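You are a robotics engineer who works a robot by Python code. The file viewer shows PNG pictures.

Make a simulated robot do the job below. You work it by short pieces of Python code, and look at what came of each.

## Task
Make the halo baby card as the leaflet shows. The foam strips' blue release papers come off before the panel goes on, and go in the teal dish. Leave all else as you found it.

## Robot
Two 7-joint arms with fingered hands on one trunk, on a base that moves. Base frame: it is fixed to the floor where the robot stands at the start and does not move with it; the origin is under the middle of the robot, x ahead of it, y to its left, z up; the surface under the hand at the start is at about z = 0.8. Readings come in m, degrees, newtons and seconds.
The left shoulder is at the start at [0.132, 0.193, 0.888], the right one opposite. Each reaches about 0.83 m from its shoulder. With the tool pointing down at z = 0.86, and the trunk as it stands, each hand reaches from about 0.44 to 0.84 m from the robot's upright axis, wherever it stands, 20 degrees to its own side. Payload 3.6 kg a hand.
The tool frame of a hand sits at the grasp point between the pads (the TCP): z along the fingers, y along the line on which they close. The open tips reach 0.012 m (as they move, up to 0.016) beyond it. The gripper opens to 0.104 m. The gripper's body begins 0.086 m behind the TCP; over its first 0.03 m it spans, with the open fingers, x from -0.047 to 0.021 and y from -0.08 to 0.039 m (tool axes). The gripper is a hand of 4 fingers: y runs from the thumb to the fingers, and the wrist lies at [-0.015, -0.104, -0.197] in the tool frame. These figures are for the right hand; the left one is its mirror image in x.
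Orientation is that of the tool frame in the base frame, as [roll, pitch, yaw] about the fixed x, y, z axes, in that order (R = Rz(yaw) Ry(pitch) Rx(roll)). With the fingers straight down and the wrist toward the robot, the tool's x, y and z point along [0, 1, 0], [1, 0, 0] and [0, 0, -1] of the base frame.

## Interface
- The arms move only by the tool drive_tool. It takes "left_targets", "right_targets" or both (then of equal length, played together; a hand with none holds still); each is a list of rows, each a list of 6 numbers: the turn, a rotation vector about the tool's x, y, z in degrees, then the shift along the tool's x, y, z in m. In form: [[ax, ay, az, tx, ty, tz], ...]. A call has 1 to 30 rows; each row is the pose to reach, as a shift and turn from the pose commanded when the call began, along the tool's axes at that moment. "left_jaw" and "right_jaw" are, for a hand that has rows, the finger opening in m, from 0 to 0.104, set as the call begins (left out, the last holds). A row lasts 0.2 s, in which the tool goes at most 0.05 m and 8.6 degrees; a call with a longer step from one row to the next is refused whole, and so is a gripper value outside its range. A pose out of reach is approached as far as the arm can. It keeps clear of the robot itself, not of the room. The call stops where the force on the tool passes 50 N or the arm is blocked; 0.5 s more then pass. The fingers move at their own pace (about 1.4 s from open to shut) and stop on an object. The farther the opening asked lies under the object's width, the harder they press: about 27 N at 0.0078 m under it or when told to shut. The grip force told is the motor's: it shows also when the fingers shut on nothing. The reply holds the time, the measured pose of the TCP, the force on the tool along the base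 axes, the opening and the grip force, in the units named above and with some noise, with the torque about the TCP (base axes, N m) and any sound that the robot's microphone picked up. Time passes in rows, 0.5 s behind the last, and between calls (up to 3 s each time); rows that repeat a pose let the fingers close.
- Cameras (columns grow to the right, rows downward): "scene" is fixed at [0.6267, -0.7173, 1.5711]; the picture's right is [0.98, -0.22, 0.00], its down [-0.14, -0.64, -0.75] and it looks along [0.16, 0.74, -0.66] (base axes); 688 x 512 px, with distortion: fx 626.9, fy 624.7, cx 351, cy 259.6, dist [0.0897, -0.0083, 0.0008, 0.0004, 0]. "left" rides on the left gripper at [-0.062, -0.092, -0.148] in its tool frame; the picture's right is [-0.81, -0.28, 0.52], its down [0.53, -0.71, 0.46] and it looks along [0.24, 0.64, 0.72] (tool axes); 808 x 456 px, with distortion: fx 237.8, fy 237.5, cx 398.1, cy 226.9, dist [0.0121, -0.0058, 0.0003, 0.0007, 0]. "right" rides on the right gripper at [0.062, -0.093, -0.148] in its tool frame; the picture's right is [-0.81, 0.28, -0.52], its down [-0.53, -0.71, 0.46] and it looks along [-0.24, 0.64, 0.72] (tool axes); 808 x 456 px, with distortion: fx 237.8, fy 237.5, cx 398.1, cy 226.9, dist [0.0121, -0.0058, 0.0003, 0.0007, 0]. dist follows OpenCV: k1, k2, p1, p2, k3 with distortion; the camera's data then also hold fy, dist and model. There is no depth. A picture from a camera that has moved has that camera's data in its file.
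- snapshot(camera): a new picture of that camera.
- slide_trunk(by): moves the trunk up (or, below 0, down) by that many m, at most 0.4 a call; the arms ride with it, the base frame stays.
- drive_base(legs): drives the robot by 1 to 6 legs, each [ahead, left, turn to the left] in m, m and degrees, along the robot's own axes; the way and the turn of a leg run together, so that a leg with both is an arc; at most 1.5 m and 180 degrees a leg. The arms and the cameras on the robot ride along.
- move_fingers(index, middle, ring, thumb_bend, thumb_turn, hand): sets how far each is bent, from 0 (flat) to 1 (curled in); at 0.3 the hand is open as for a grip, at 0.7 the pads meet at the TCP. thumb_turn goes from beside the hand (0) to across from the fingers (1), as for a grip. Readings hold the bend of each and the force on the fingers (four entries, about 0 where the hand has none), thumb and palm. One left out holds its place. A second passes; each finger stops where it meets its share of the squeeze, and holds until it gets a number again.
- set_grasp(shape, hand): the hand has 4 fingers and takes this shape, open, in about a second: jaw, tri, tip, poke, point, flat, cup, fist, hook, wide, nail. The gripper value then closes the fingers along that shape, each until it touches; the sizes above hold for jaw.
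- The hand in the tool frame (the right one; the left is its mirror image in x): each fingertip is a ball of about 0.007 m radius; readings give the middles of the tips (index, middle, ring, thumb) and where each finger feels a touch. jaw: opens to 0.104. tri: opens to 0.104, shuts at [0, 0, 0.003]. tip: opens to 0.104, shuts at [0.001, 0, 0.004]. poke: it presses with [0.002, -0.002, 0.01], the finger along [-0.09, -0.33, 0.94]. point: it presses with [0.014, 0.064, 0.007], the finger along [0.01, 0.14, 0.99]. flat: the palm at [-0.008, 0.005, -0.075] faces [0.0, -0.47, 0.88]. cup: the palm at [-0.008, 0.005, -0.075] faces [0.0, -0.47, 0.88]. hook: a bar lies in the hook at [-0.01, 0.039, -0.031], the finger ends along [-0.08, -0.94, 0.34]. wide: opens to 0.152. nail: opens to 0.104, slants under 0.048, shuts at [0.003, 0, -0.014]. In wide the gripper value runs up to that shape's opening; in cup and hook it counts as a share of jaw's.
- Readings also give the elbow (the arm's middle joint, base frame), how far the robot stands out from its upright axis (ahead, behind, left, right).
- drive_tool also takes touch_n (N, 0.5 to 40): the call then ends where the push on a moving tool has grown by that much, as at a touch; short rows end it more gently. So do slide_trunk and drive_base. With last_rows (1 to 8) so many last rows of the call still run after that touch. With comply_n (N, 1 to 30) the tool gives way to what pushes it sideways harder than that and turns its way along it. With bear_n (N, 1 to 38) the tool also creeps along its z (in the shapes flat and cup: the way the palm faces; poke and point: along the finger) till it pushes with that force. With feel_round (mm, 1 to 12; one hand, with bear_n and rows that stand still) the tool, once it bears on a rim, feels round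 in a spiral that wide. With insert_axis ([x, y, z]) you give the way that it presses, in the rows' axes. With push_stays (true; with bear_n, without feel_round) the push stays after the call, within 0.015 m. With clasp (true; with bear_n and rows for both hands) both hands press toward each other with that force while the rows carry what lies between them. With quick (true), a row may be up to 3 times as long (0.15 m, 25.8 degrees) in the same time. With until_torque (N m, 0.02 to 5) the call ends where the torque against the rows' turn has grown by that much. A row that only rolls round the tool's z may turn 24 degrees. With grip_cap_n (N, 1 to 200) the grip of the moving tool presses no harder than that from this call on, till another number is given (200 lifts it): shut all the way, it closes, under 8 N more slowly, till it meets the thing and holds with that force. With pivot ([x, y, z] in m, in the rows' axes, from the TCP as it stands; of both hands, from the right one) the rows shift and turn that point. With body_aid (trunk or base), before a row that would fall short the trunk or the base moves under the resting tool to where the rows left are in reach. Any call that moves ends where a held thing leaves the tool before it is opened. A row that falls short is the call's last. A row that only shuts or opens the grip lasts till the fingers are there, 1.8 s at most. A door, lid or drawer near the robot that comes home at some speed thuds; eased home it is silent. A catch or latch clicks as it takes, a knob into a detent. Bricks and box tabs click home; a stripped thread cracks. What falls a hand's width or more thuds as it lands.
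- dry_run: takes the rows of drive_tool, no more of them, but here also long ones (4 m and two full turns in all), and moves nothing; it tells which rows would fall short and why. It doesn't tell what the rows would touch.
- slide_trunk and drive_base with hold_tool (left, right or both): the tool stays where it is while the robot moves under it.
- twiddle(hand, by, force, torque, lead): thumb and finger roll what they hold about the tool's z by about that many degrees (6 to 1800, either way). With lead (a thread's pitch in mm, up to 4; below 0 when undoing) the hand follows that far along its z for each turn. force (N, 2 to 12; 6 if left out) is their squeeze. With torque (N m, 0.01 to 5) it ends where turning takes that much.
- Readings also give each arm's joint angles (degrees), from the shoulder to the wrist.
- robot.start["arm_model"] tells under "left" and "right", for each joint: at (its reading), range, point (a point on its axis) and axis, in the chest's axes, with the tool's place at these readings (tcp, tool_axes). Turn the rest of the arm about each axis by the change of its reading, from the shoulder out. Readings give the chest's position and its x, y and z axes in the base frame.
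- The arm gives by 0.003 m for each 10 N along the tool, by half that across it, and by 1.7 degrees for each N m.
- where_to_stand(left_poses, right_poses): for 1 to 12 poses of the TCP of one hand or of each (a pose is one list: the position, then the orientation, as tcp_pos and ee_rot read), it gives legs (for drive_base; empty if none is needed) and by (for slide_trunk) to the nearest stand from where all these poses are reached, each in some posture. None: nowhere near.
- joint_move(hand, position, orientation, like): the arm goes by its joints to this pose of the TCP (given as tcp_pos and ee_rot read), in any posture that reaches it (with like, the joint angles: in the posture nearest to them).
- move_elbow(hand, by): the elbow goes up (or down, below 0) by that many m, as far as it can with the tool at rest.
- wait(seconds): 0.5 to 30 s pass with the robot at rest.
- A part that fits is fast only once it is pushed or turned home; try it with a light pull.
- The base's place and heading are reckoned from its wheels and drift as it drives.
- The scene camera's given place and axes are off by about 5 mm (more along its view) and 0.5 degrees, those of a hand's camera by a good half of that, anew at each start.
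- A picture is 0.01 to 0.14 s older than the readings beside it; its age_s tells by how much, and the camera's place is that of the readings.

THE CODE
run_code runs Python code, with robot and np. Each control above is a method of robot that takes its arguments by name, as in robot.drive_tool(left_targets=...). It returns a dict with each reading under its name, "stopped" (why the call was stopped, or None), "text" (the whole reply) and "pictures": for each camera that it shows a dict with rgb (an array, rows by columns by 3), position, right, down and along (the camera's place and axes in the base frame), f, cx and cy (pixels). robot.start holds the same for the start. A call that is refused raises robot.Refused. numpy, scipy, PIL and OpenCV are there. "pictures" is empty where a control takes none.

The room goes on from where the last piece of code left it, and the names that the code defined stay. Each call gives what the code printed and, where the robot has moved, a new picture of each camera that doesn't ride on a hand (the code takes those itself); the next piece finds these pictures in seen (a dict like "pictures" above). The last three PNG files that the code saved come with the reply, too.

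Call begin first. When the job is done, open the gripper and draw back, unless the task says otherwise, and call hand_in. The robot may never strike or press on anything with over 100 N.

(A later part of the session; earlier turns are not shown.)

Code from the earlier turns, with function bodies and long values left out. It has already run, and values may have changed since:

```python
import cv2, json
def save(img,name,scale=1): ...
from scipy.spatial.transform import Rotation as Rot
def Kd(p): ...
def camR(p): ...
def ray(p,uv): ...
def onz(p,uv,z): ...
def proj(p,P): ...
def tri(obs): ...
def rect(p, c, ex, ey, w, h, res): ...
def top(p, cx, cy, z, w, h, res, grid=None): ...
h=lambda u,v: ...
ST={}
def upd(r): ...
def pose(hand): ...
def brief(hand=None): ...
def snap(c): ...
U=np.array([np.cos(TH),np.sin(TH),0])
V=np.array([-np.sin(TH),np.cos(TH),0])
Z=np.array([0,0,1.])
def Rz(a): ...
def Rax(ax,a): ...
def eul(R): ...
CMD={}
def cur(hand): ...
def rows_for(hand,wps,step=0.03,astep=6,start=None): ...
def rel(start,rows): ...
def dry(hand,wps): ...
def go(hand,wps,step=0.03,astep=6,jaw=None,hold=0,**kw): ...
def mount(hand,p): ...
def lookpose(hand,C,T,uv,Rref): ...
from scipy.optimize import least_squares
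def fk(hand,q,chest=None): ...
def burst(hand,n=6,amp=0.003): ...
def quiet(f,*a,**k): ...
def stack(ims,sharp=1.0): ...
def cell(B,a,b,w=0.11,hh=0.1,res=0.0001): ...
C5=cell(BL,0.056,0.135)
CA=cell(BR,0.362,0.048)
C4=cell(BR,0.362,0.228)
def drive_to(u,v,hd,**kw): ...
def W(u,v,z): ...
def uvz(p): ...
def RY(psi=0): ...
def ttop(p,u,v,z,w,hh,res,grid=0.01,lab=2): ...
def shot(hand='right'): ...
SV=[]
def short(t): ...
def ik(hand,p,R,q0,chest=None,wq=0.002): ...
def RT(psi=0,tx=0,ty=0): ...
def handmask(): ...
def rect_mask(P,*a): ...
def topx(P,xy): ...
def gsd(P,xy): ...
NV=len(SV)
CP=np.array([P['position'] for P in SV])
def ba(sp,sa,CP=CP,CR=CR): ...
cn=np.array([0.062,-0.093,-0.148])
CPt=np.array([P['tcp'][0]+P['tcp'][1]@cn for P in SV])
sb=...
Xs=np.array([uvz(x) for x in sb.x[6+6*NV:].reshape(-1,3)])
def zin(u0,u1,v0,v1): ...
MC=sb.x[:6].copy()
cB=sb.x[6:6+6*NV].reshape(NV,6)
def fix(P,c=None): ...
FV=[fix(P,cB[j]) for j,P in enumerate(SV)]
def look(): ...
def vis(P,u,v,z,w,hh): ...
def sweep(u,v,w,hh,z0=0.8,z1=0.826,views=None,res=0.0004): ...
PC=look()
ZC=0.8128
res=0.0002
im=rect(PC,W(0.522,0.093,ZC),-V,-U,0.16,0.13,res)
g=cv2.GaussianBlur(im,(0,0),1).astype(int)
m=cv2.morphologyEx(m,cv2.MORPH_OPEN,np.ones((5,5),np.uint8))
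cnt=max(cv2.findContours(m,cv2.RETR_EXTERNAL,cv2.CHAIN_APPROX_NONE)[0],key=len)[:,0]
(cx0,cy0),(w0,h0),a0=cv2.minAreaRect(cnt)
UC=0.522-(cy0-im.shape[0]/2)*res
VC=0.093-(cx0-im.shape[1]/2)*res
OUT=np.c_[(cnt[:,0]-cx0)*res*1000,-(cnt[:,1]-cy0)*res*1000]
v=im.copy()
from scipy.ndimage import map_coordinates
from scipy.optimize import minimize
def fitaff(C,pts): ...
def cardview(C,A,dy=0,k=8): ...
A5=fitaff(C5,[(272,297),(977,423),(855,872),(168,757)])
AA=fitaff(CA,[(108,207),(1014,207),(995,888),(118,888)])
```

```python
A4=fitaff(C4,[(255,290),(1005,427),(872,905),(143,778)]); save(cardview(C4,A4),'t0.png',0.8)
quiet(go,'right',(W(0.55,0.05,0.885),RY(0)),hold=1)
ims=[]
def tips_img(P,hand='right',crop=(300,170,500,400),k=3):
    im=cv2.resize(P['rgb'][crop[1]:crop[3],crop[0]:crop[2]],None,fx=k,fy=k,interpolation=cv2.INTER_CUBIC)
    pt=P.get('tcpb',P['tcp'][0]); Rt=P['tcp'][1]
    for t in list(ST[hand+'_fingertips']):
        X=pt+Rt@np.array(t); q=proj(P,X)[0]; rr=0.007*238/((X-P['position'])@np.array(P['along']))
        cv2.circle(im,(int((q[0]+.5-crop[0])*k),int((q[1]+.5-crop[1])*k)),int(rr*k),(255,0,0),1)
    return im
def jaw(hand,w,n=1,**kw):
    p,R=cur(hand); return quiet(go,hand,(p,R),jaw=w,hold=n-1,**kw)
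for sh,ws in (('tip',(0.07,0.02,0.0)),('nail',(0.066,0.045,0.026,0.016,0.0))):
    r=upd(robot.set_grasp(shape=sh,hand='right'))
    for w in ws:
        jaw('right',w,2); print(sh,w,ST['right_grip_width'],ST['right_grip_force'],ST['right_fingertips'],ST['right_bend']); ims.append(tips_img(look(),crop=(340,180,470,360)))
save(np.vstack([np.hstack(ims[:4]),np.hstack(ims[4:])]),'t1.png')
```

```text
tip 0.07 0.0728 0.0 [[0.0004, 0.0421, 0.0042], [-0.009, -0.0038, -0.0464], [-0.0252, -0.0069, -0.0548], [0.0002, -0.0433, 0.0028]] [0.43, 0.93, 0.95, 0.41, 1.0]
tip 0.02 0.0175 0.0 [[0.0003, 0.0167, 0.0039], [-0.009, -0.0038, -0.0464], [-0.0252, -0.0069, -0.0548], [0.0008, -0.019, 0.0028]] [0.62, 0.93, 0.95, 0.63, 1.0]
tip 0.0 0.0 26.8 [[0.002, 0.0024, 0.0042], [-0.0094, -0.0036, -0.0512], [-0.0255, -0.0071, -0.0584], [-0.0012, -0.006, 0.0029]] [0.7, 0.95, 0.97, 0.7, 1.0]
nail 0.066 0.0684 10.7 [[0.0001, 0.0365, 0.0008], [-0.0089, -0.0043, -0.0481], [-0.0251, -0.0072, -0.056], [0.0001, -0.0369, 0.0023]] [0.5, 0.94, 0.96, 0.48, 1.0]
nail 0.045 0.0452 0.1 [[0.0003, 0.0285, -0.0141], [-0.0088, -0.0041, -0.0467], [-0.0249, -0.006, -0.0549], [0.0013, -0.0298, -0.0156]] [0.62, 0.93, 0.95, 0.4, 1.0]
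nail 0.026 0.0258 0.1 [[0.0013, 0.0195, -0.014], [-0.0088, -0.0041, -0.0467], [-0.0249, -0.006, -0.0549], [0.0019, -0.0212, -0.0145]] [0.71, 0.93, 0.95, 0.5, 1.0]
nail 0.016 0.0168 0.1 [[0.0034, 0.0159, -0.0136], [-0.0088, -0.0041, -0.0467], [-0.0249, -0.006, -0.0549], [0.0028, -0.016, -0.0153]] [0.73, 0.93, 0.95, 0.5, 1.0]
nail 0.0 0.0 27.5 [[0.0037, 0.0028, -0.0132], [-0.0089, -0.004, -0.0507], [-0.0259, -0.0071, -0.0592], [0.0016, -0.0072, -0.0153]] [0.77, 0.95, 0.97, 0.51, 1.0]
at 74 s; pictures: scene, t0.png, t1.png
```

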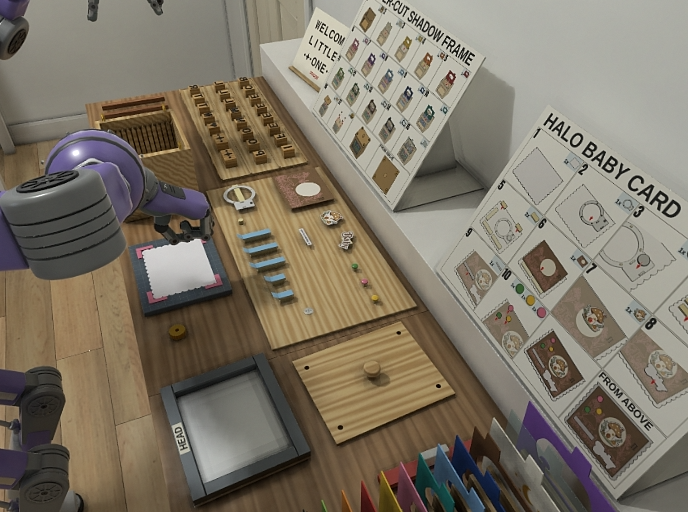

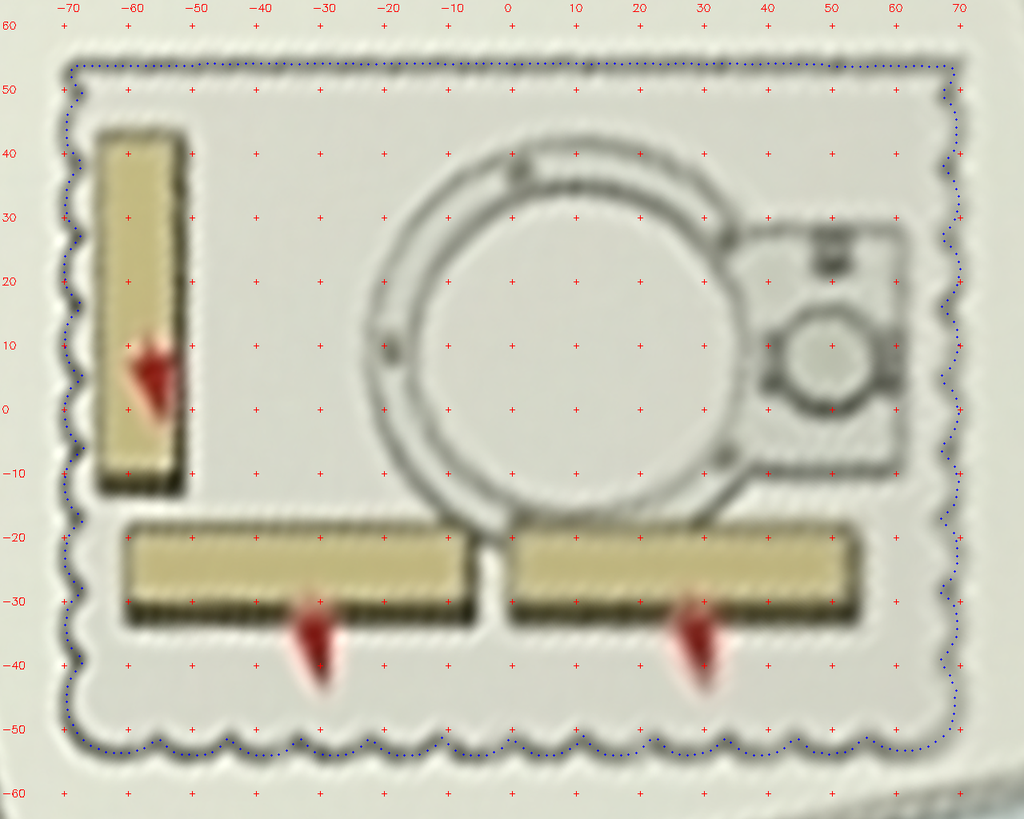

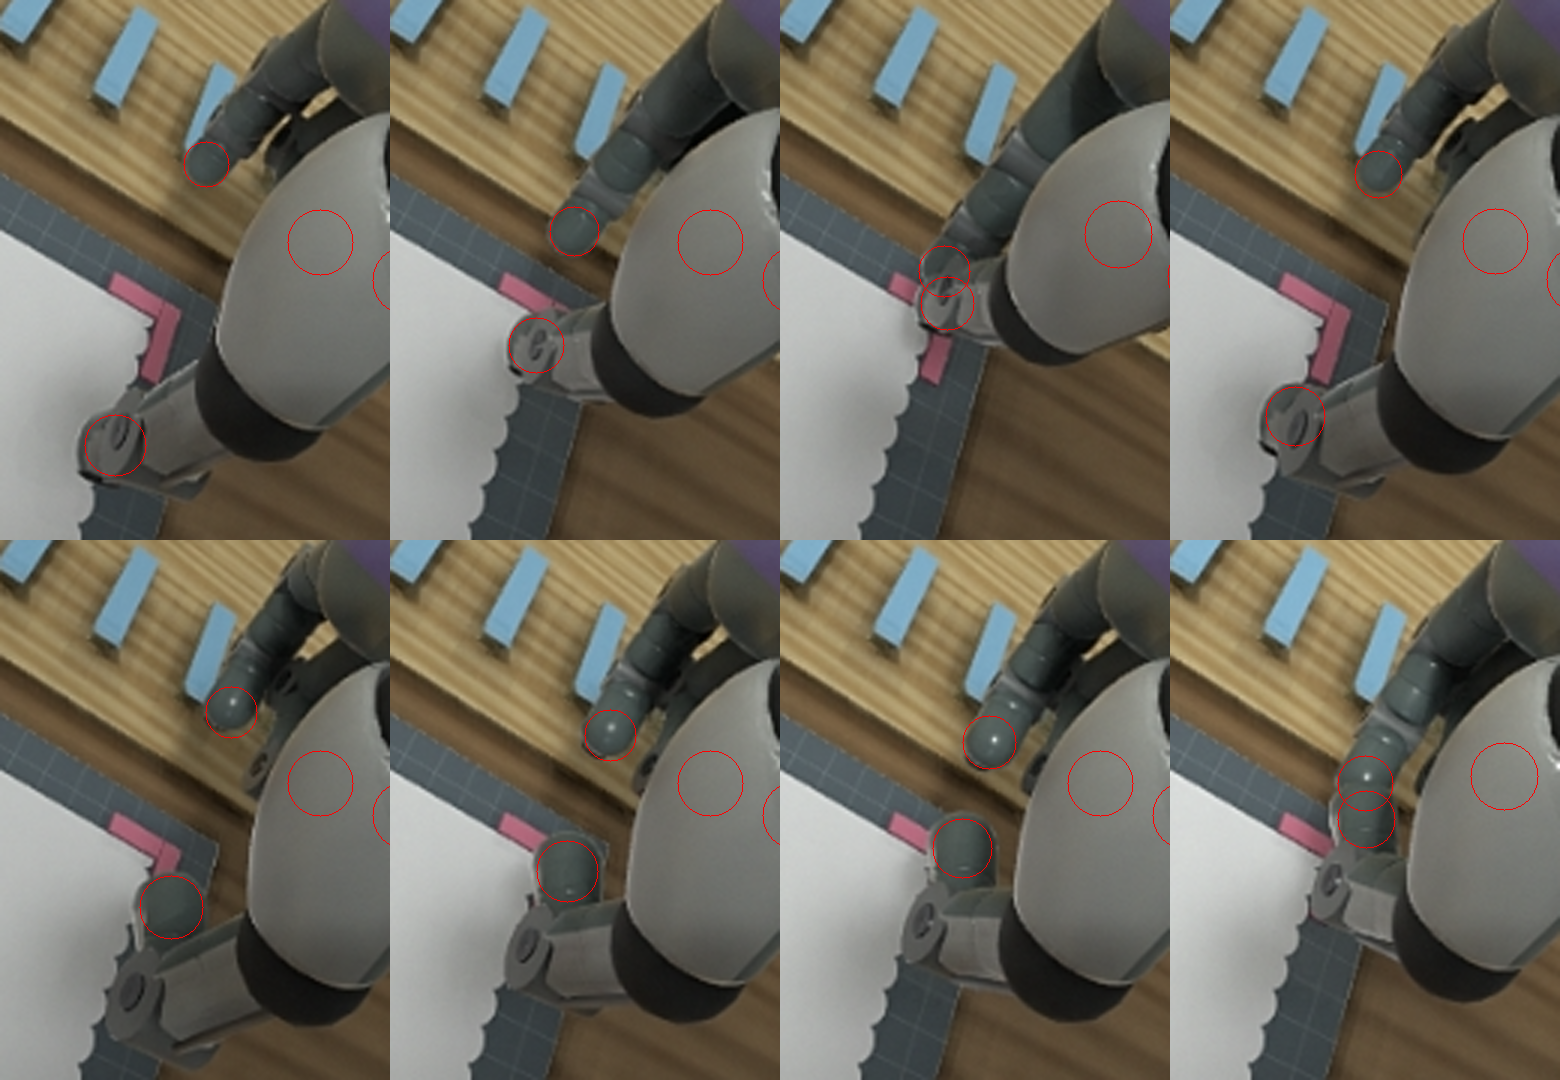

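```python
r=upd(robot.set_grasp(shape='tip',hand='right')); jaw('right',0.085)
quiet(go,'right',[(W(0.56,0.08,0.95),RY(25))],hold=2); B1=look()
quiet(go,'right',[(W(0.70,0.17,0.97),RY(35))],hold=2); B2=look(); brief('right')
save(B1['rgb'],'t0.png',1.6); save(B2['rgb'],'t1.png',1.6)
```

```text
right pos [0.6604, 0.292, 0.9724] rot [-179.7, -0.2, 134.9] F [-0.8, -0.5, -0.1] w 0.0867 gf 0.1 ff [0.1, 0.0, 0.0, 0.1, 0.1, 0.0] q [139.5, 17.2, -102.1, 78.9, -90.7, 53.6, -149.1] elb [0.4724, -0.0545, 1.1799]
t 80.1 stopped None
at 80 s; pictures: scene, t0.png, t1.png
```

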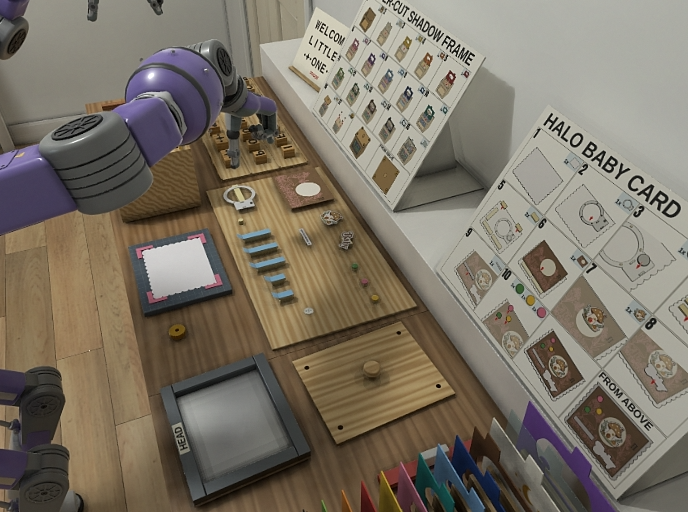

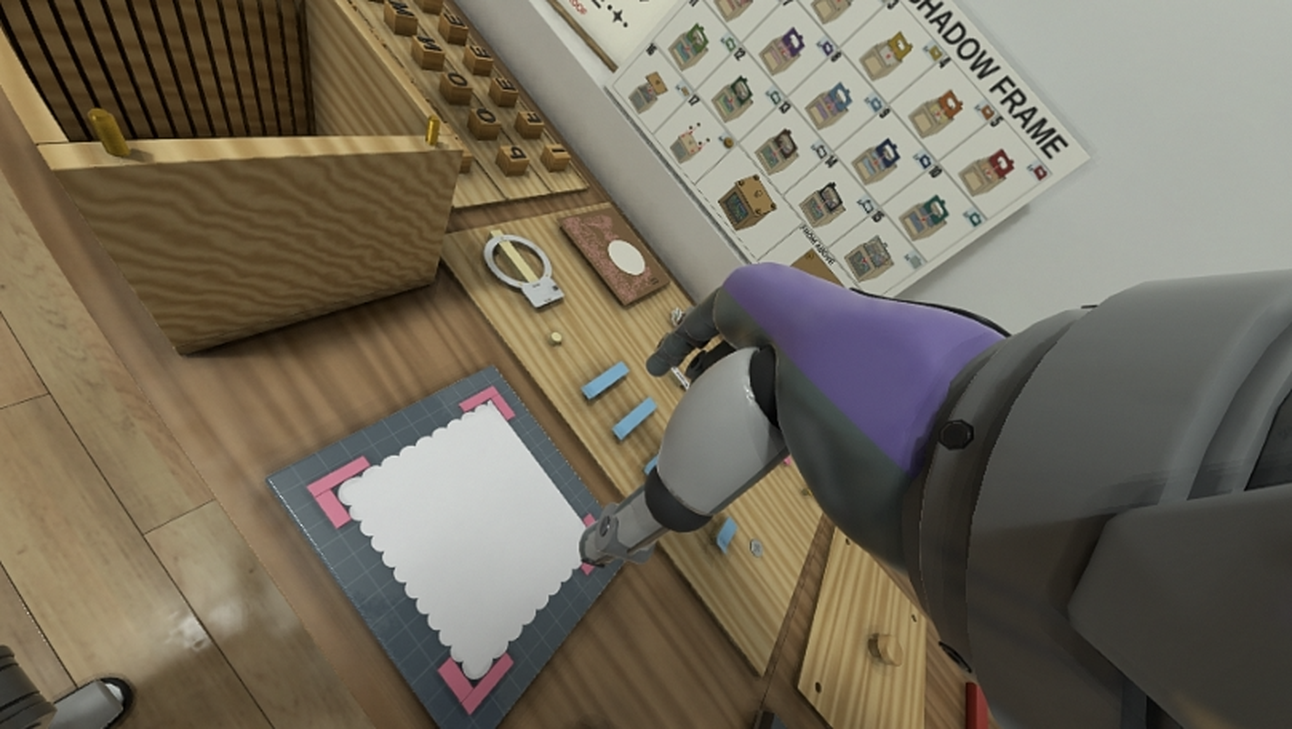

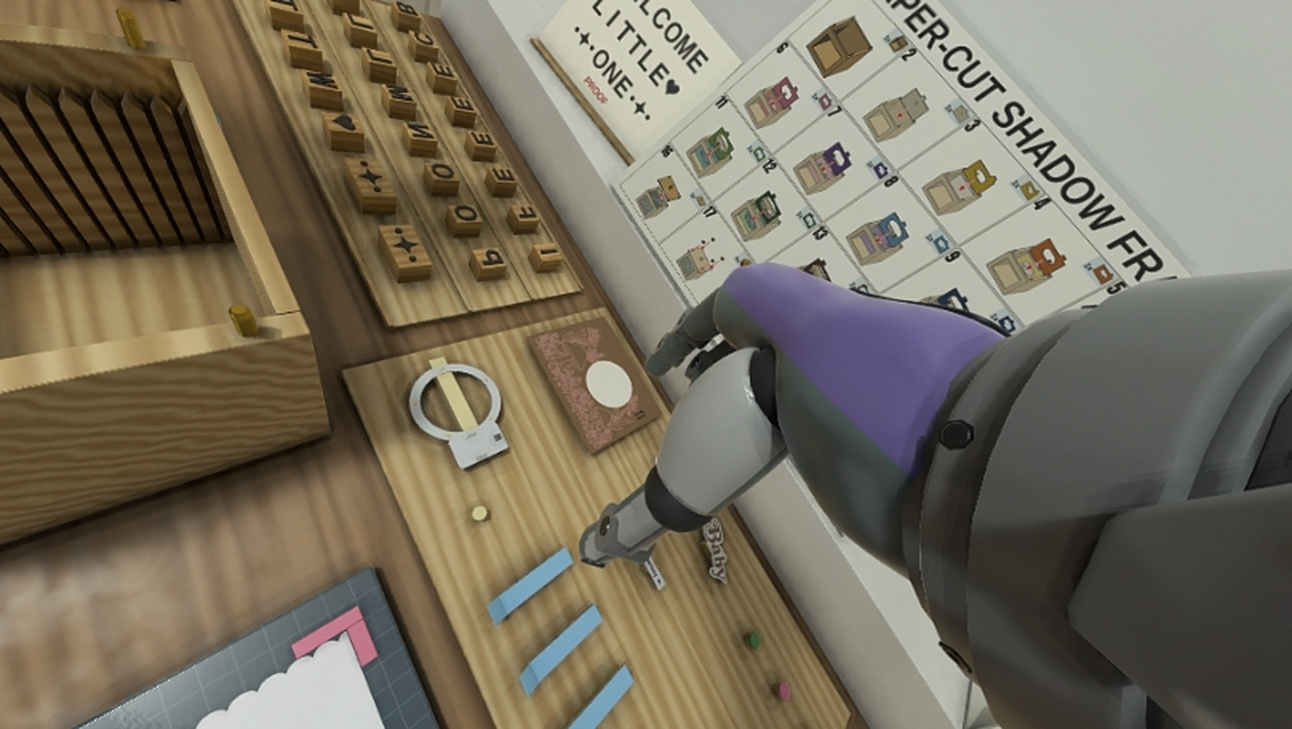

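```python
hs=lambda u,v,k=1.6:((u+.5)/k-.5,(v+.5)/k-.5)
for n,a,b in [('corner top',(464,150),(310,334)),('stud top',(434,118),(238,311)),('corner foot',(435,281),(329,436))]:
    X,e=tri([(B1,hs(*a)),(B2,hs(*b))]); print(n,uvz(X),e)
print('near top',uvz(onz(B1,hs(50,171),0.92)),uvz(onz(B1,hs(183,354),0.80)))
def edgefit_circle(P,u,v,z,r,sign=-1,angs=None,win=0.003,ch=2):
    # radial edge search, channel ch; sign=-1: bright inside
    img=P['rgb'].astype(np.float32); img=img[...,ch] if ch is not None else img.mean(2)
    angs=np.radians(np.arange(0,360,4) if angs is None else angs)
    c=np.array([u,v]); 
    for it in range(2):
        pts=[]
        for a in angs:
            d=np.array([np.cos(a),np.sin(a)]); t=np.arange(r-win,r+win,0.0001); q=c+t[:,None]*d
            uv=proj(P,q[:,:1]*U+q[:,1:]*V+z*Z); s=map_coordinates(img,uv.T[::-1],order=1)
            g=sign*np.gradient(cv2.GaussianBlur(s[None],(0,0),3)[0]); k=np.argmax(g)
            if g[k]>1: pts.append(q[k])
        pts=np.array(pts); s=least_squares(lambda x:(np.linalg.norm(pts-x[:2],axis=1)-x[2])*1000,np.r_[c,r],loss='cauchy',f_scale=0.25); c=s.x[:2]; r=s.x[2]
    return np.r_[s.x,np.median(np.abs(s.fun)),len(pts)]
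for P in (FV[3],FV[4],B2): print(edgefit_circle(P,0.685,0.266,0.816,0.0325,angs=np.arange(-50,230,3)),edgefit_circle(P,0.685,0.266,0.816,0.0255,sign=1))
save(np.hstack([ttop(FV[j],0.685,0.255,0.816,0.11,0.09,0.00015) for j in (3,4)]),'t0.png')
print(short(dry('right',[(W(0.685,0.266,0.9),RY(30)),(W(0.685,0.266,0.82),RY(30)),(W(0.685,0.266,0.88),RY(30)),(W(0.531,0.082,0.88),RY(30)),(W(0.531,0.082,0.82),RY(30))])))
```

```text
corner top [0.6047 0.2796 0.9352] [0.0006, 0.0006]
stud top [0.5865 0.2849 0.9514] [0.0007, 0.0007]
corner foot [0.6032 0.2764 0.8077] [0.0006, 0.0006]
near top [0.4482 0.2955 0.92  ] [0.4505 0.2804 0.8   ]
[ 0.6825  0.2666  0.0327  0.0704 94.    ] [ 0.6825  0.2666  0.0258  0.0744 90.    ]
[ 0.6824  0.2665  0.0326  0.0708 92.    ] [ 0.6824  0.2665  0.0257  0.1063 90.    ]
[ 0.6834  0.2674  0.0327  0.1315 90.    ] [ 0.6834  0.2675  0.0258  0.1672 90.    ]
every row is in reach
at 80 s; pictures: scene, t0.png
```

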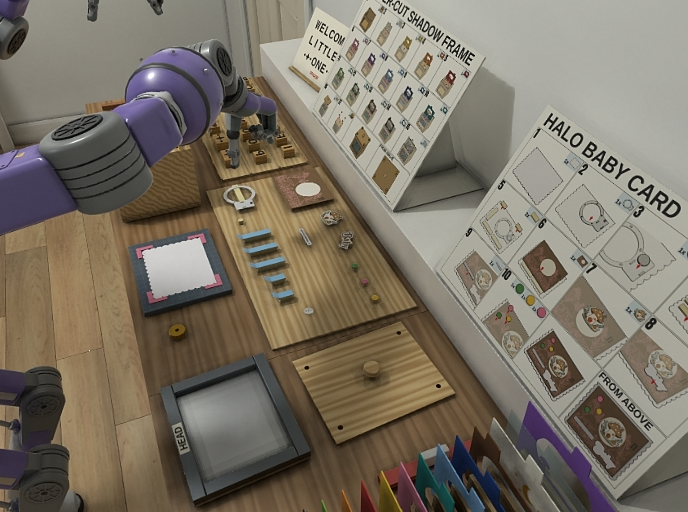

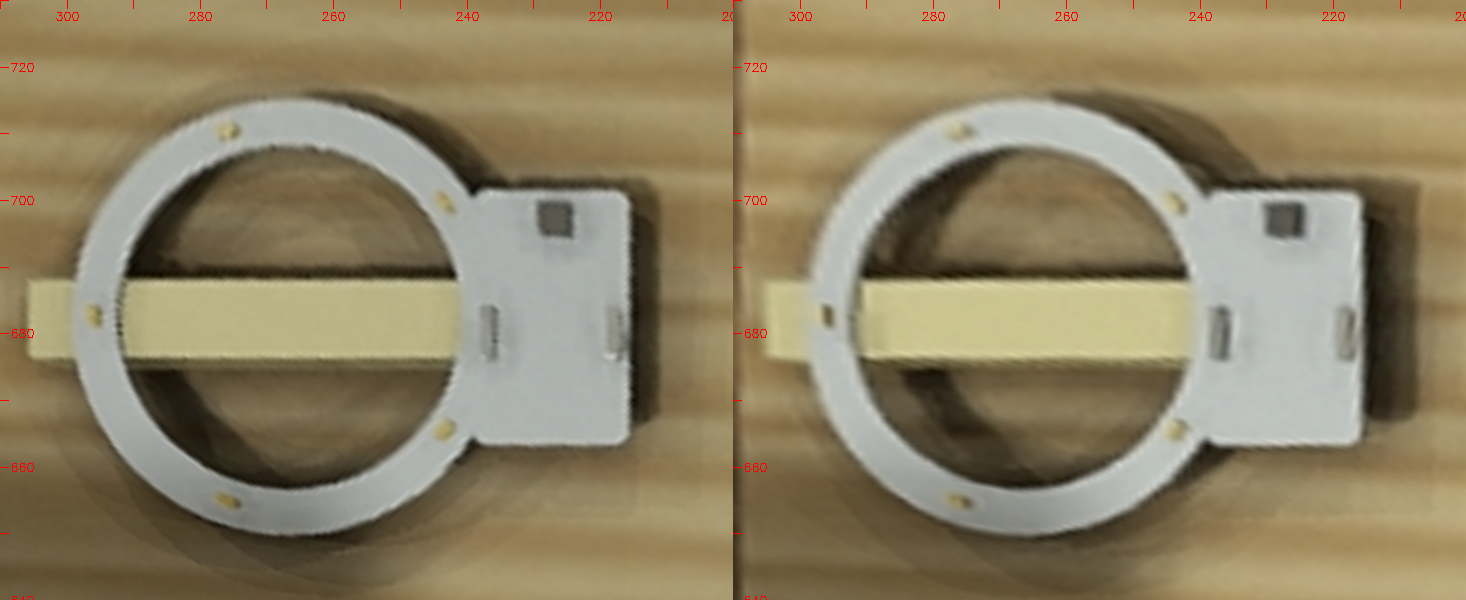

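```python
def mid(hand='right'):
    t=np.array(ST[hand+'_fingertips']); return (t[0]+t[3])/2
def tipsW(hand='right',P=None):
    p,R=pose(hand)
    if P is not None: p=P['tcpb']
    t=np.array(ST[hand+'_fingertips']); return np.array([uvz(p+R@t[0]),uvz(p+R@t[3])])
def rebase(hand='right'):
    CMD[hand]=None
def to(X,R,pt=(0,0,0),hand='right',**kw):
    kw.setdefault('hold',1)
    return quiet(go,hand,(np.array(X)-R@np.array(pt),R),**kw)
def nudge(du=0,dv=0,dz=0,dpsi=0,pt=(0,0,0),hand='right',**kw):
    p,R=cur(hand); X=p+R@np.array(pt)+W(du,dv,dz); kw.setdefault('step',0.01)
    return to(X,Rz(dpsi)@R,pt,hand,**kw)
def settle(X,R,pt=(0,0,0),n=1,verbose=True):
    # take the best estimate of the real pose as the commanded one, and go again
    for i in range(n):
        P=look(); CMD['right']=(P['tcpb'],P['tcp'][1]); 
        if verbose: print('  off',uvz(P['tcpb']+P['tcp'][1]@np.array(pt)-X)*1000,round(np.degrees(Rot.from_matrix(R.T@P['tcp'][1]).magnitude()),2))
        to(X,R,pt,step=0.01)
RR=RT(25,-1,15); PT=np.array([0.0003,-0.0006,0.0035])
jaw('right',0.078)
to(W(0.56,0.085,0.90),RR,PT); to(W(0.531,0.082,0.828),RR,PT,step=0.02); settle(W(0.531,0.082,0.828),RR,PT)
for i in range(14):
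    P=look(); print(round(uvz(cur('right')[0]+RR@PT)[2],4),tipsW(P=P).ravel(),'rd-best',uvz(P['tcp'][0]-P['tcpb'])*1000,ST['right_finger forces'],ST['right_force'])
    ff=ST['right_finger forces']
    if max(ff)>0.6: break
    nudge(dz=-0.002 if i<2 else -0.0007)
nudge(dz=0.02)
```

```text
off [1.0616 0.1981 2.1205] 0.26
0.828 [0.5741 0.1023 0.829  0.4903 0.062  0.8293] rd-best [-0.6671 -0.6694 -0.4644] [0.1, 0.0, 0.1, 0.0, 0.0, 0.0] [-0.2, -0.8, 0.4]
0.826 [0.5738 0.102  0.8264 0.49   0.0617 0.8267] rd-best [-0.9496 -0.263   1.6356] [0.0, 0.1, 0.1, 0.0, 0.0, 0.0] [0.8, 0.0, 0.3]
0.824 [0.574  0.1014 0.824  0.4901 0.0612 0.8244] rd-best [ 0.0838 -0.4489  0.7256] [0.1, 0.1, 0.0, 0.1, 0.0, 0.0] [-0.4, 0.3, -0.2]
0.8233 [0.5751 0.1034 0.823  0.4914 0.0629 0.8235] rd-best [-1.0436 -0.7765 -0.142 ] [0.0, 0.0, 0.0, 0.1, 0.0, 0.0] [0.4, 0.0, -0.2]
0.8226 [0.574  0.103  0.8227 0.4903 0.0626 0.8232] rd-best [-0.6302 -0.8509  0.278 ] [0.1, 0.1, 0.0, 0.0, 0.1, 0.0] [0.1, 0.1, 0.7]
0.8219 [0.5741 0.1031 0.8227 0.4903 0.0627 0.8232] rd-best [-0.5737 -0.9322  0.348 ] [0.0, 0.1, 0.1, 0.0, 0.0, 0.1] [-0.4, 0.6, 0.4]
0.8212 [0.5748 0.1021 0.8212 0.4909 0.0618 0.8217] rd-best [-0.4288 -1.2906 -0.5351] [0.0, 0.0, 0.0, 0.1, 2.3, 0.0] [0.8, 0.1, 1.8]
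at 89 s; pictures: scene
```

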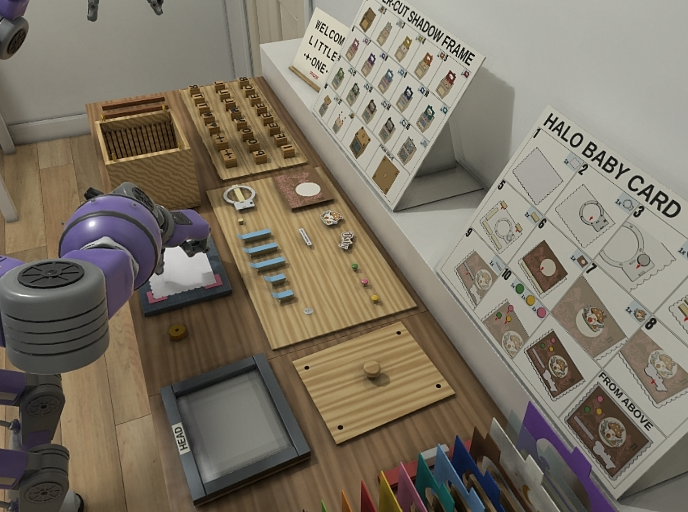

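```python
def touchdown(maxd=0.012,st=0.0006,thr=0.5,verbose=False,hand='right'):
    log=[]
    for i in range(int(maxd/st)+1):
        ff=ST[hand+'_finger forces']; p,R=cur(hand)
        if hand=='right':
            P=look(); log.append(P['tcpb']-p)
        else: log.append(pose(hand)[0]-p)
        if max(ff)>thr: break
        nudge(dz=-st,hand=hand)
    off=np.mean(log,0); t=np.array(ST[hand+'_fingertips']); p,R=cur(hand); Rm=pose(hand)[1]
    print('touch: tips z',[round((p+off+Rm@t[k])[2],4) for k in (0,3)],'off',uvz(off)*1000,ff,'n',len(log),ST.get(hand+'_touch'))
    return off
jaw('right',0.06)
for R in (RT(25,4,15),RT(0,4,0),RT(0,-4,0)):
    to(W(0.525,0.09,0.84),R,PT); to(W(0.525,0.09,0.8275),R,PT,step=0.01); touchdown(); nudge(dz=0.015)
print(ST.keys())
```

```text
touch: tips z [np.float64(0.8195), np.float64(0.8253)] off [ 0.6349  0.6108 -0.3164] [2.5, 0.1, 0.1, 0.0, 0.0, 0.1] n 8 [[-0.0049, 0.0397, 0.0102], None, None, None]
touch: tips z [np.float64(0.8213), np.float64(0.8262)] off [ 1.0068  0.4166 -0.105 ] [1.6, 0.0, 0.1, 0.0, 0.1, 0.0] n 7 [[0.003, 0.04, 0.012], None, None, None]
touch: tips z [np.float64(0.8255), np.float64(0.8201)] off [ 0.6934  0.1521 -0.451 ] [0.0, 0.1, 0.1, 0.0, 1.7, 0.1] n 8 [None, None, None, [0.0043, -0.0433, 0.0118]]
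dict_keys(['stopped', 'clock', 'left_tcp_pos', 'left_ee_rot', 'left_force', 'left_torque', 'left_grip_width', 'left_grip_force', 'left_shape', 'left_bend', 'left_finger forces', 'left_fingertips', 'left_joint angles', 'left_elbow', 'right_tcp_pos', 'right_ee_rot', 'right_force', 'right_torque', 'right_grip_width', 'right_grip_force', 'right_shape', 'right_bend', 'right_finger forces', 'right_fingertips', 'right_joint angles', 'right_elbow', 'trunk travel left (down, up)', 'robot x, y, heading', 'stands out', 'chest position', 'chest axes', 'arm_model', "right joints allow a turn about the tool's z of", 'left_mean force', 'right_mean force', 'right_touch'])
at 109 s; pictures: scene
```

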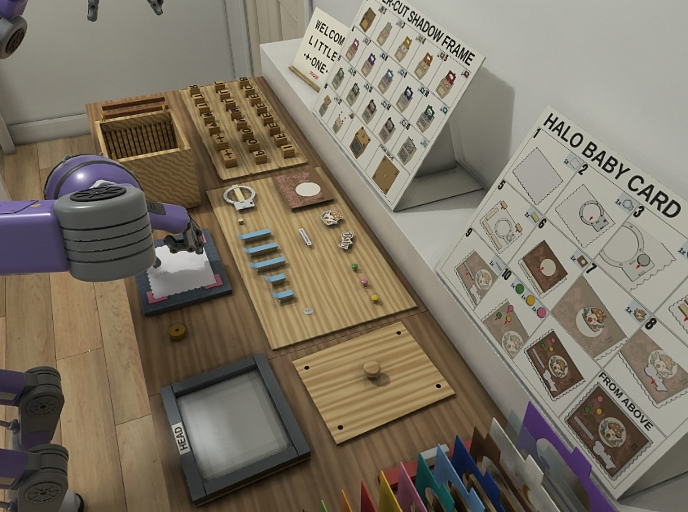

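```python
jaw('right',0.079)
RING=np.array([0.6825,0.2666])
to(W(0.56,0.10,0.87),RR,PT); to(W(0.68,0.20,0.88),RR,PT); to(W(*RING,0.86),RR,PT); settle(W(*RING,0.838),RR,PT)
P=look(); c=edgefit_circle(P,*RING,0.816,0.0326,angs=np.arange(-30,170,3)); c2=edgefit_circle(P,*RING,0.816,0.0257,sign=1,angs=np.arange(-60,170,3))
print(c,c2,tipsW(P=P),tipsW(P=P).mean(0)); brief('right')
save(P['rgb'],'t0.png',1.6)
```

```text
off [-0.9514 -0.8067 20.6984] 0.2
[ 0.6836  0.2671  0.0328  0.0638 63.    ] [ 0.6836  0.2674  0.0256  0.1052 67.    ] [[0.7264 0.2877 0.8368]
 [0.6431 0.2473 0.8369]] [0.6847 0.2675 0.8369]
right pos [0.627, 0.3841, 0.8413] rot [179.0, -14.8, 125.4] F [-0.3, -0.6, 0.2] w 0.076 gf 0.0 ff [0.0, 0.0, 0.0, 0.0, 0.1, 0.0] q [126.7, 6.1, -110.0, 73.5, -104.0, 36.6, -120.5] elb [0.4792, 0.01, 1.1102]
t 115.1 stopped None
at 115 s; pictures: scene, t0.png
```

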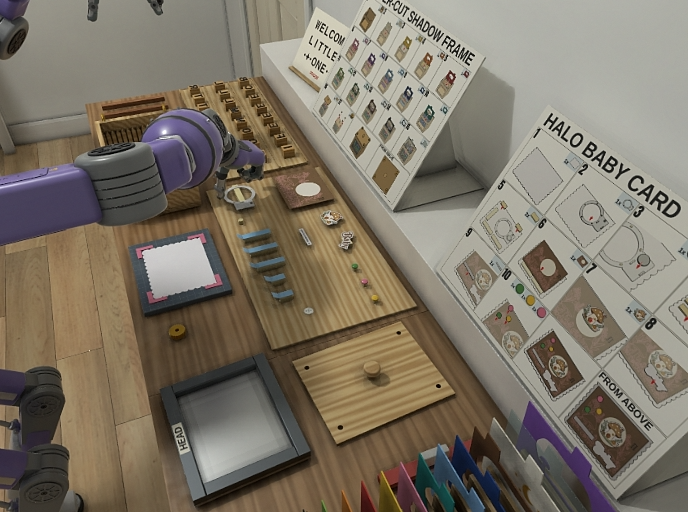

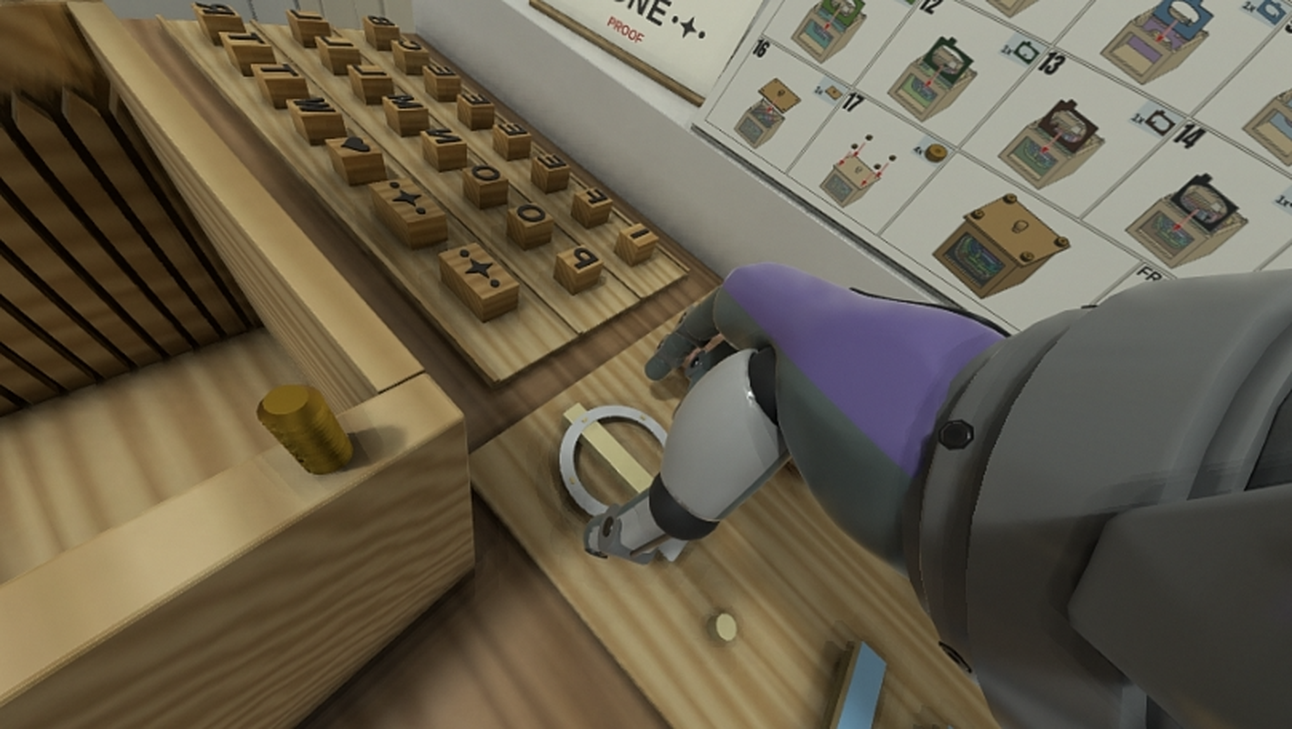

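```python
nudge(du=-0.0007,dv=-0.0003,dz=-0.0195,step=0.007)
P=look(); print(tipsW(P=P),ST['right_finger forces'])
jaw('right',0.05,5,grip_cap_n=4); brief('right'); print(ST['right_fingertips'],ST.get('right_touch'))
P1=look(); print(edgefit_circle(P1,*RING,0.816,0.0326,angs=np.arange(50,170,3)),tipsW(P=P1))
nudge(dz=0.008,step=0.004); P2=look(); brief('right')
def crop(P,x0,y0,x1,y1,k=4): return cv2.resize(P['rgb'][y0:y1,x0:x1],None,fx=k,fy=k,interpolation=cv2.INTER_CUBIC)
save(np.hstack([crop(P,320,210,470,370) for P in (P1,P2)]),'t0.png')
```

```text
[[0.7264 0.2858 0.8191]
 [0.6431 0.2453 0.819 ]] [0.0, 0.0, 0.0, 0.1, 0.1, 0.0]
right pos [0.6263, 0.382, 0.823] rot [179.1, -15.0, 125.5] F [-1.0, -1.7, 1.5] w 0.0573 gf 3.8 ff [2.3, 0.1, 0.1, 0.1, 4.3, 0.0] q [124.7, 6.0, -110.8, 72.7, -105.7, 35.1, -120.1] elb [0.4763, 0.0097, 1.0991]
t 117.7 stopped None
[[-0.0005, 0.0346, 0.0043], [-0.0094, -0.0049, -0.0549], [-0.0249, -0.0058, -0.0616], [-0.0001, -0.0369, 0.0035]] [[-0.0011, 0.031, 0.0065], None, None, [0.0007, -0.0333, 0.0062]]
[ 0.6833  0.2669  0.0329  0.0721 40.    ] [[0.7153 0.2811 0.8197]
 [0.6504 0.251  0.8195]]
!! stopped: stopped in row 3 (right hand): the held thing left the tool; the commanded pose is now the measured one err 0.0020 0.1
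right pos [0.6266, 0.3811, 0.8294] rot [179.0, -14.9, 125.3] F [0.0, 0.3, -0.5] w 0.0495 gf 0.0 ff [0.1, 0.0, 0.1, 0.0, 0.0, 0.0] q [125.4, 6.2, -110.4, 73.3, -105.4, 35.7, -119.9] elb [0.479, 0.0084, 1.1021]
t 118.8 stopped stopped in row 3 (right hand): the held thing left the tool; the commanded pose is now the measured one
at 119 s; pictures: scene, t0.png
```

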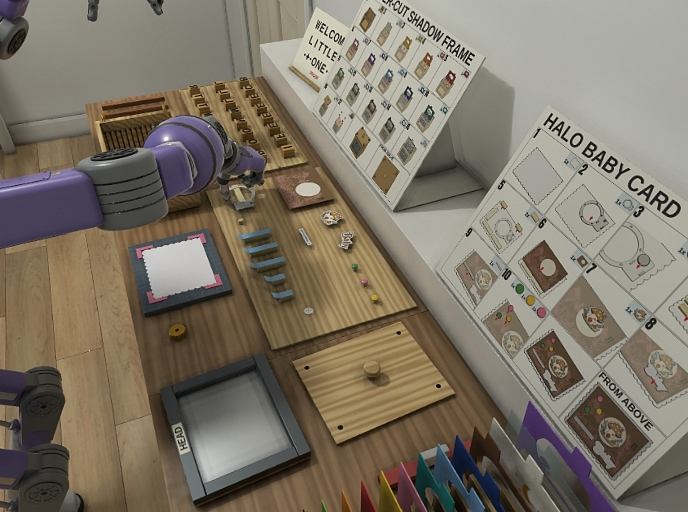

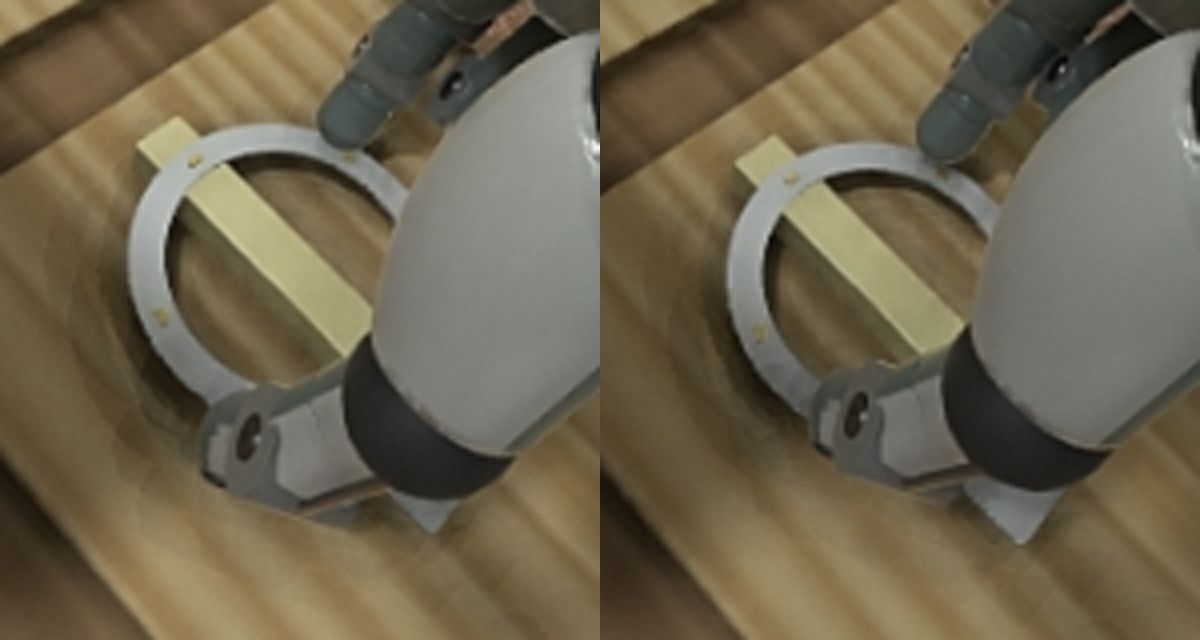

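```python
jaw('right',0.079,3); print(ST['right_grip_width'])
settle(W(*RING,0.826),RR,PT)
P=look(); c=edgefit_circle(P,*RING,0.816,0.0326,angs=np.arange(30,170,3)); print(c,tipsW(P=P).mean(0))
d=c[:2]-tipsW(P=P).mean(0)[:2]; nudge(du=d[0],dv=d[1],dz=-0.0085,step=0.004)
off=touchdown(maxd=0.005)
```

```text
0.0779
  off [ 1.1757 -0.2264  0.0191] 0.27
[ 0.683   0.2678  0.0329  0.1224 47.    ] [0.6825 0.2682 0.8254]
touch: tips z [np.float64(0.8141), np.float64(0.814)] off [ 0.0997  0.7835 -0.1222] [0.1, 0.1, 0.1, 0.0, 1.3, 0.0] n 6 [None, None, None, [-0.0061, -0.0519, 0.0096]]
at 124 s; pictures: scene
```

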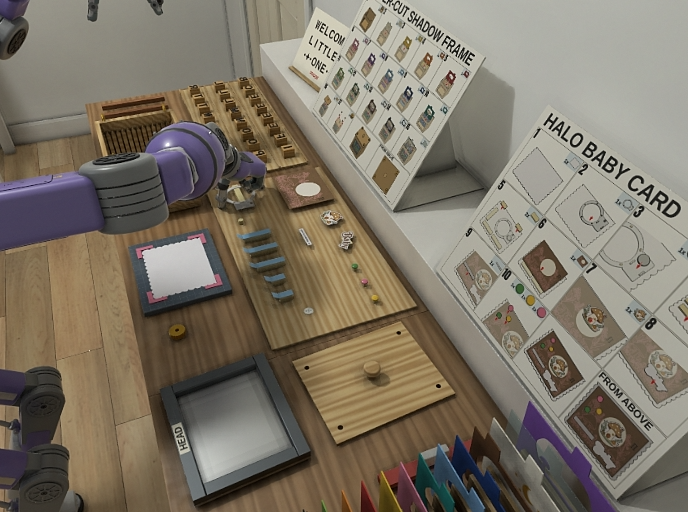

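```python
nudge(dz=0.001)
jaw('right',0.05,6,grip_cap_n=3); brief('right'); print(ST['right_fingertips'],ST.get('right_touch'))
P1=look(); print(edgefit_circle(P1,*RING,0.816,0.0326,angs=np.arange(50,170,3)),tipsW(P=P1))
nudge(dz=0.005,step=0.0025,hold=4); P2=look(); brief('right'); print(ST['right_fingertips'],ST.get('right_touch'))
save(np.hstack([crop(P,320,210,470,370) for P in (P1,P2)]),'t0.png')
```

```text
right pos [0.6254, 0.3824, 0.8178] rot [179.1, -15.0, 125.4] F [0.4, -0.1, -0.3] w 0.06 gf 3.6 ff [3.0, 0.0, 0.0, 0.1, 2.7, 0.0] q [124.2, 6.0, -110.9, 72.9, -106.6, 35.0, -119.4] elb [0.478, 0.01, 1.0953]
t 126.7 stopped None
[[-0.0001, 0.0365, 0.0041], [-0.0092, -0.0042, -0.0518], [-0.0257, -0.0062, -0.0605], [-0.0002, -0.038, 0.0023]] [[-0.0007, 0.0317, 0.0025], None, None, [-0.0001, -0.0341, 0.0055]]
[ 0.6832  0.2652  0.0333  0.0987 40.    ] [[0.7162 0.2814 0.8142]
 [0.6489 0.2494 0.8148]]
right pos [0.6253, 0.3817, 0.8249] rot [179.0, -15.0, 125.5] F [0.8, -0.2, 2.3] w 0.0569 gf 3.3 ff [2.4, 0.1, 0.0, 0.0, 2.2, 0.1] q [124.8, 6.2, -110.6, 73.3, -106.3, 35.3, -119.5] elb [0.4792, 0.0091, 1.0986]
t 128.0 stopped None
[[0.0002, 0.0361, 0.0036], [-0.0092, -0.0042, -0.0518], [-0.0257, -0.0062, -0.0605], [0.0009, -0.0368, 0.0026]] [[-0.0006, 0.0309, 0.0081], None, None, [-0.0006, -0.032, 0.0073]]
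at 128 s; pictures: scene, t0.png
```

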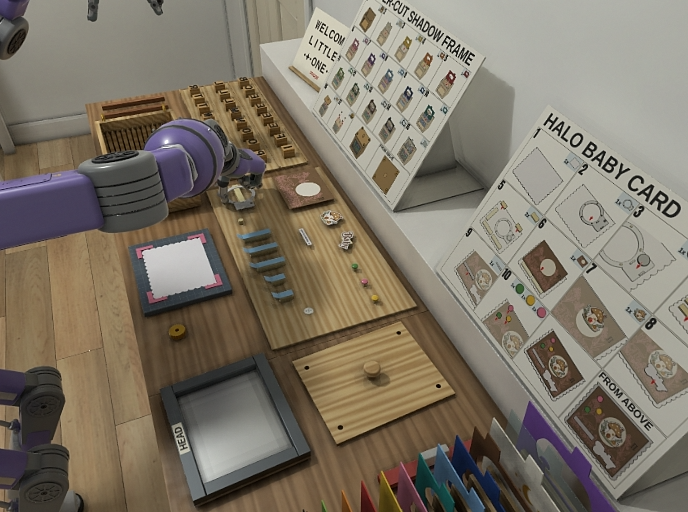

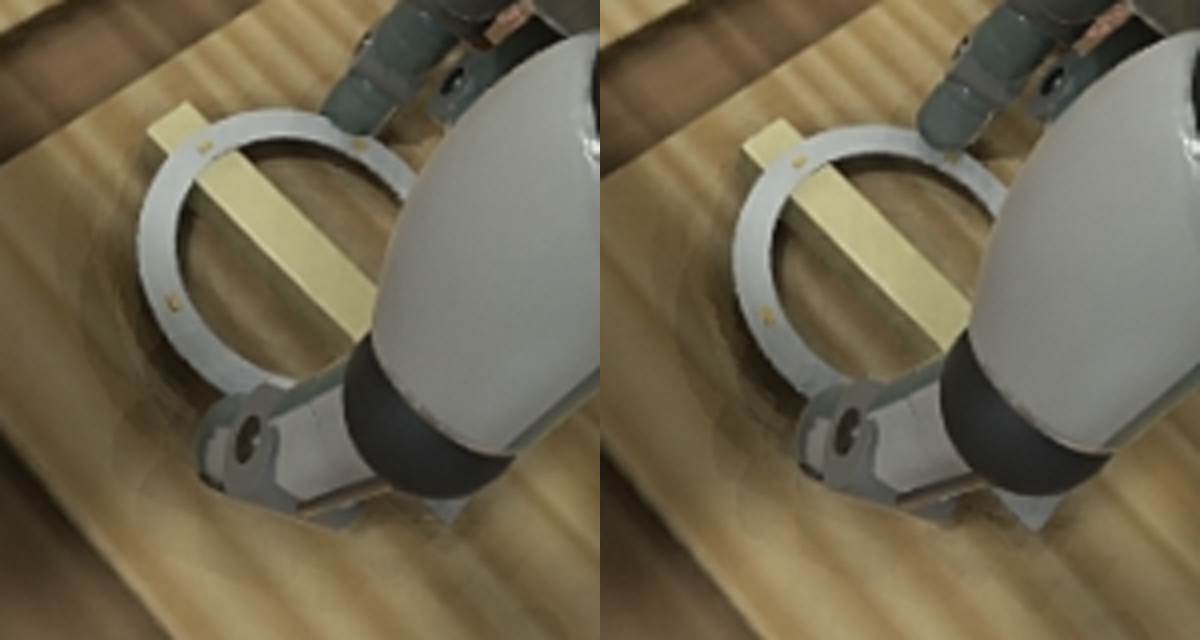

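```python
jaw('right',0.079,3); nudge(dz=0.03,step=0.015); to(W(0.72,0.19,0.87),RT(25,0,10),PT); P=look()
print(edgefit_circle(P,*RING,0.816,0.0326,angs=np.arange(-50,230,3)))
save(np.hstack([ttop(Q,0.685,0.255,0.816,0.11,0.09,0.00015) for Q in (FV[4],P)]),'t0.png')
save(np.hstack([ttop(Q,0.685,0.265,0.816,0.11,0.09,0.00015) for Q in (P1,P2)]),'t1.png')
```

```text
[ 0.6825  0.268   0.0328  0.0995 94.    ]
at 132 s; pictures: scene, t0.png, t1.png
```

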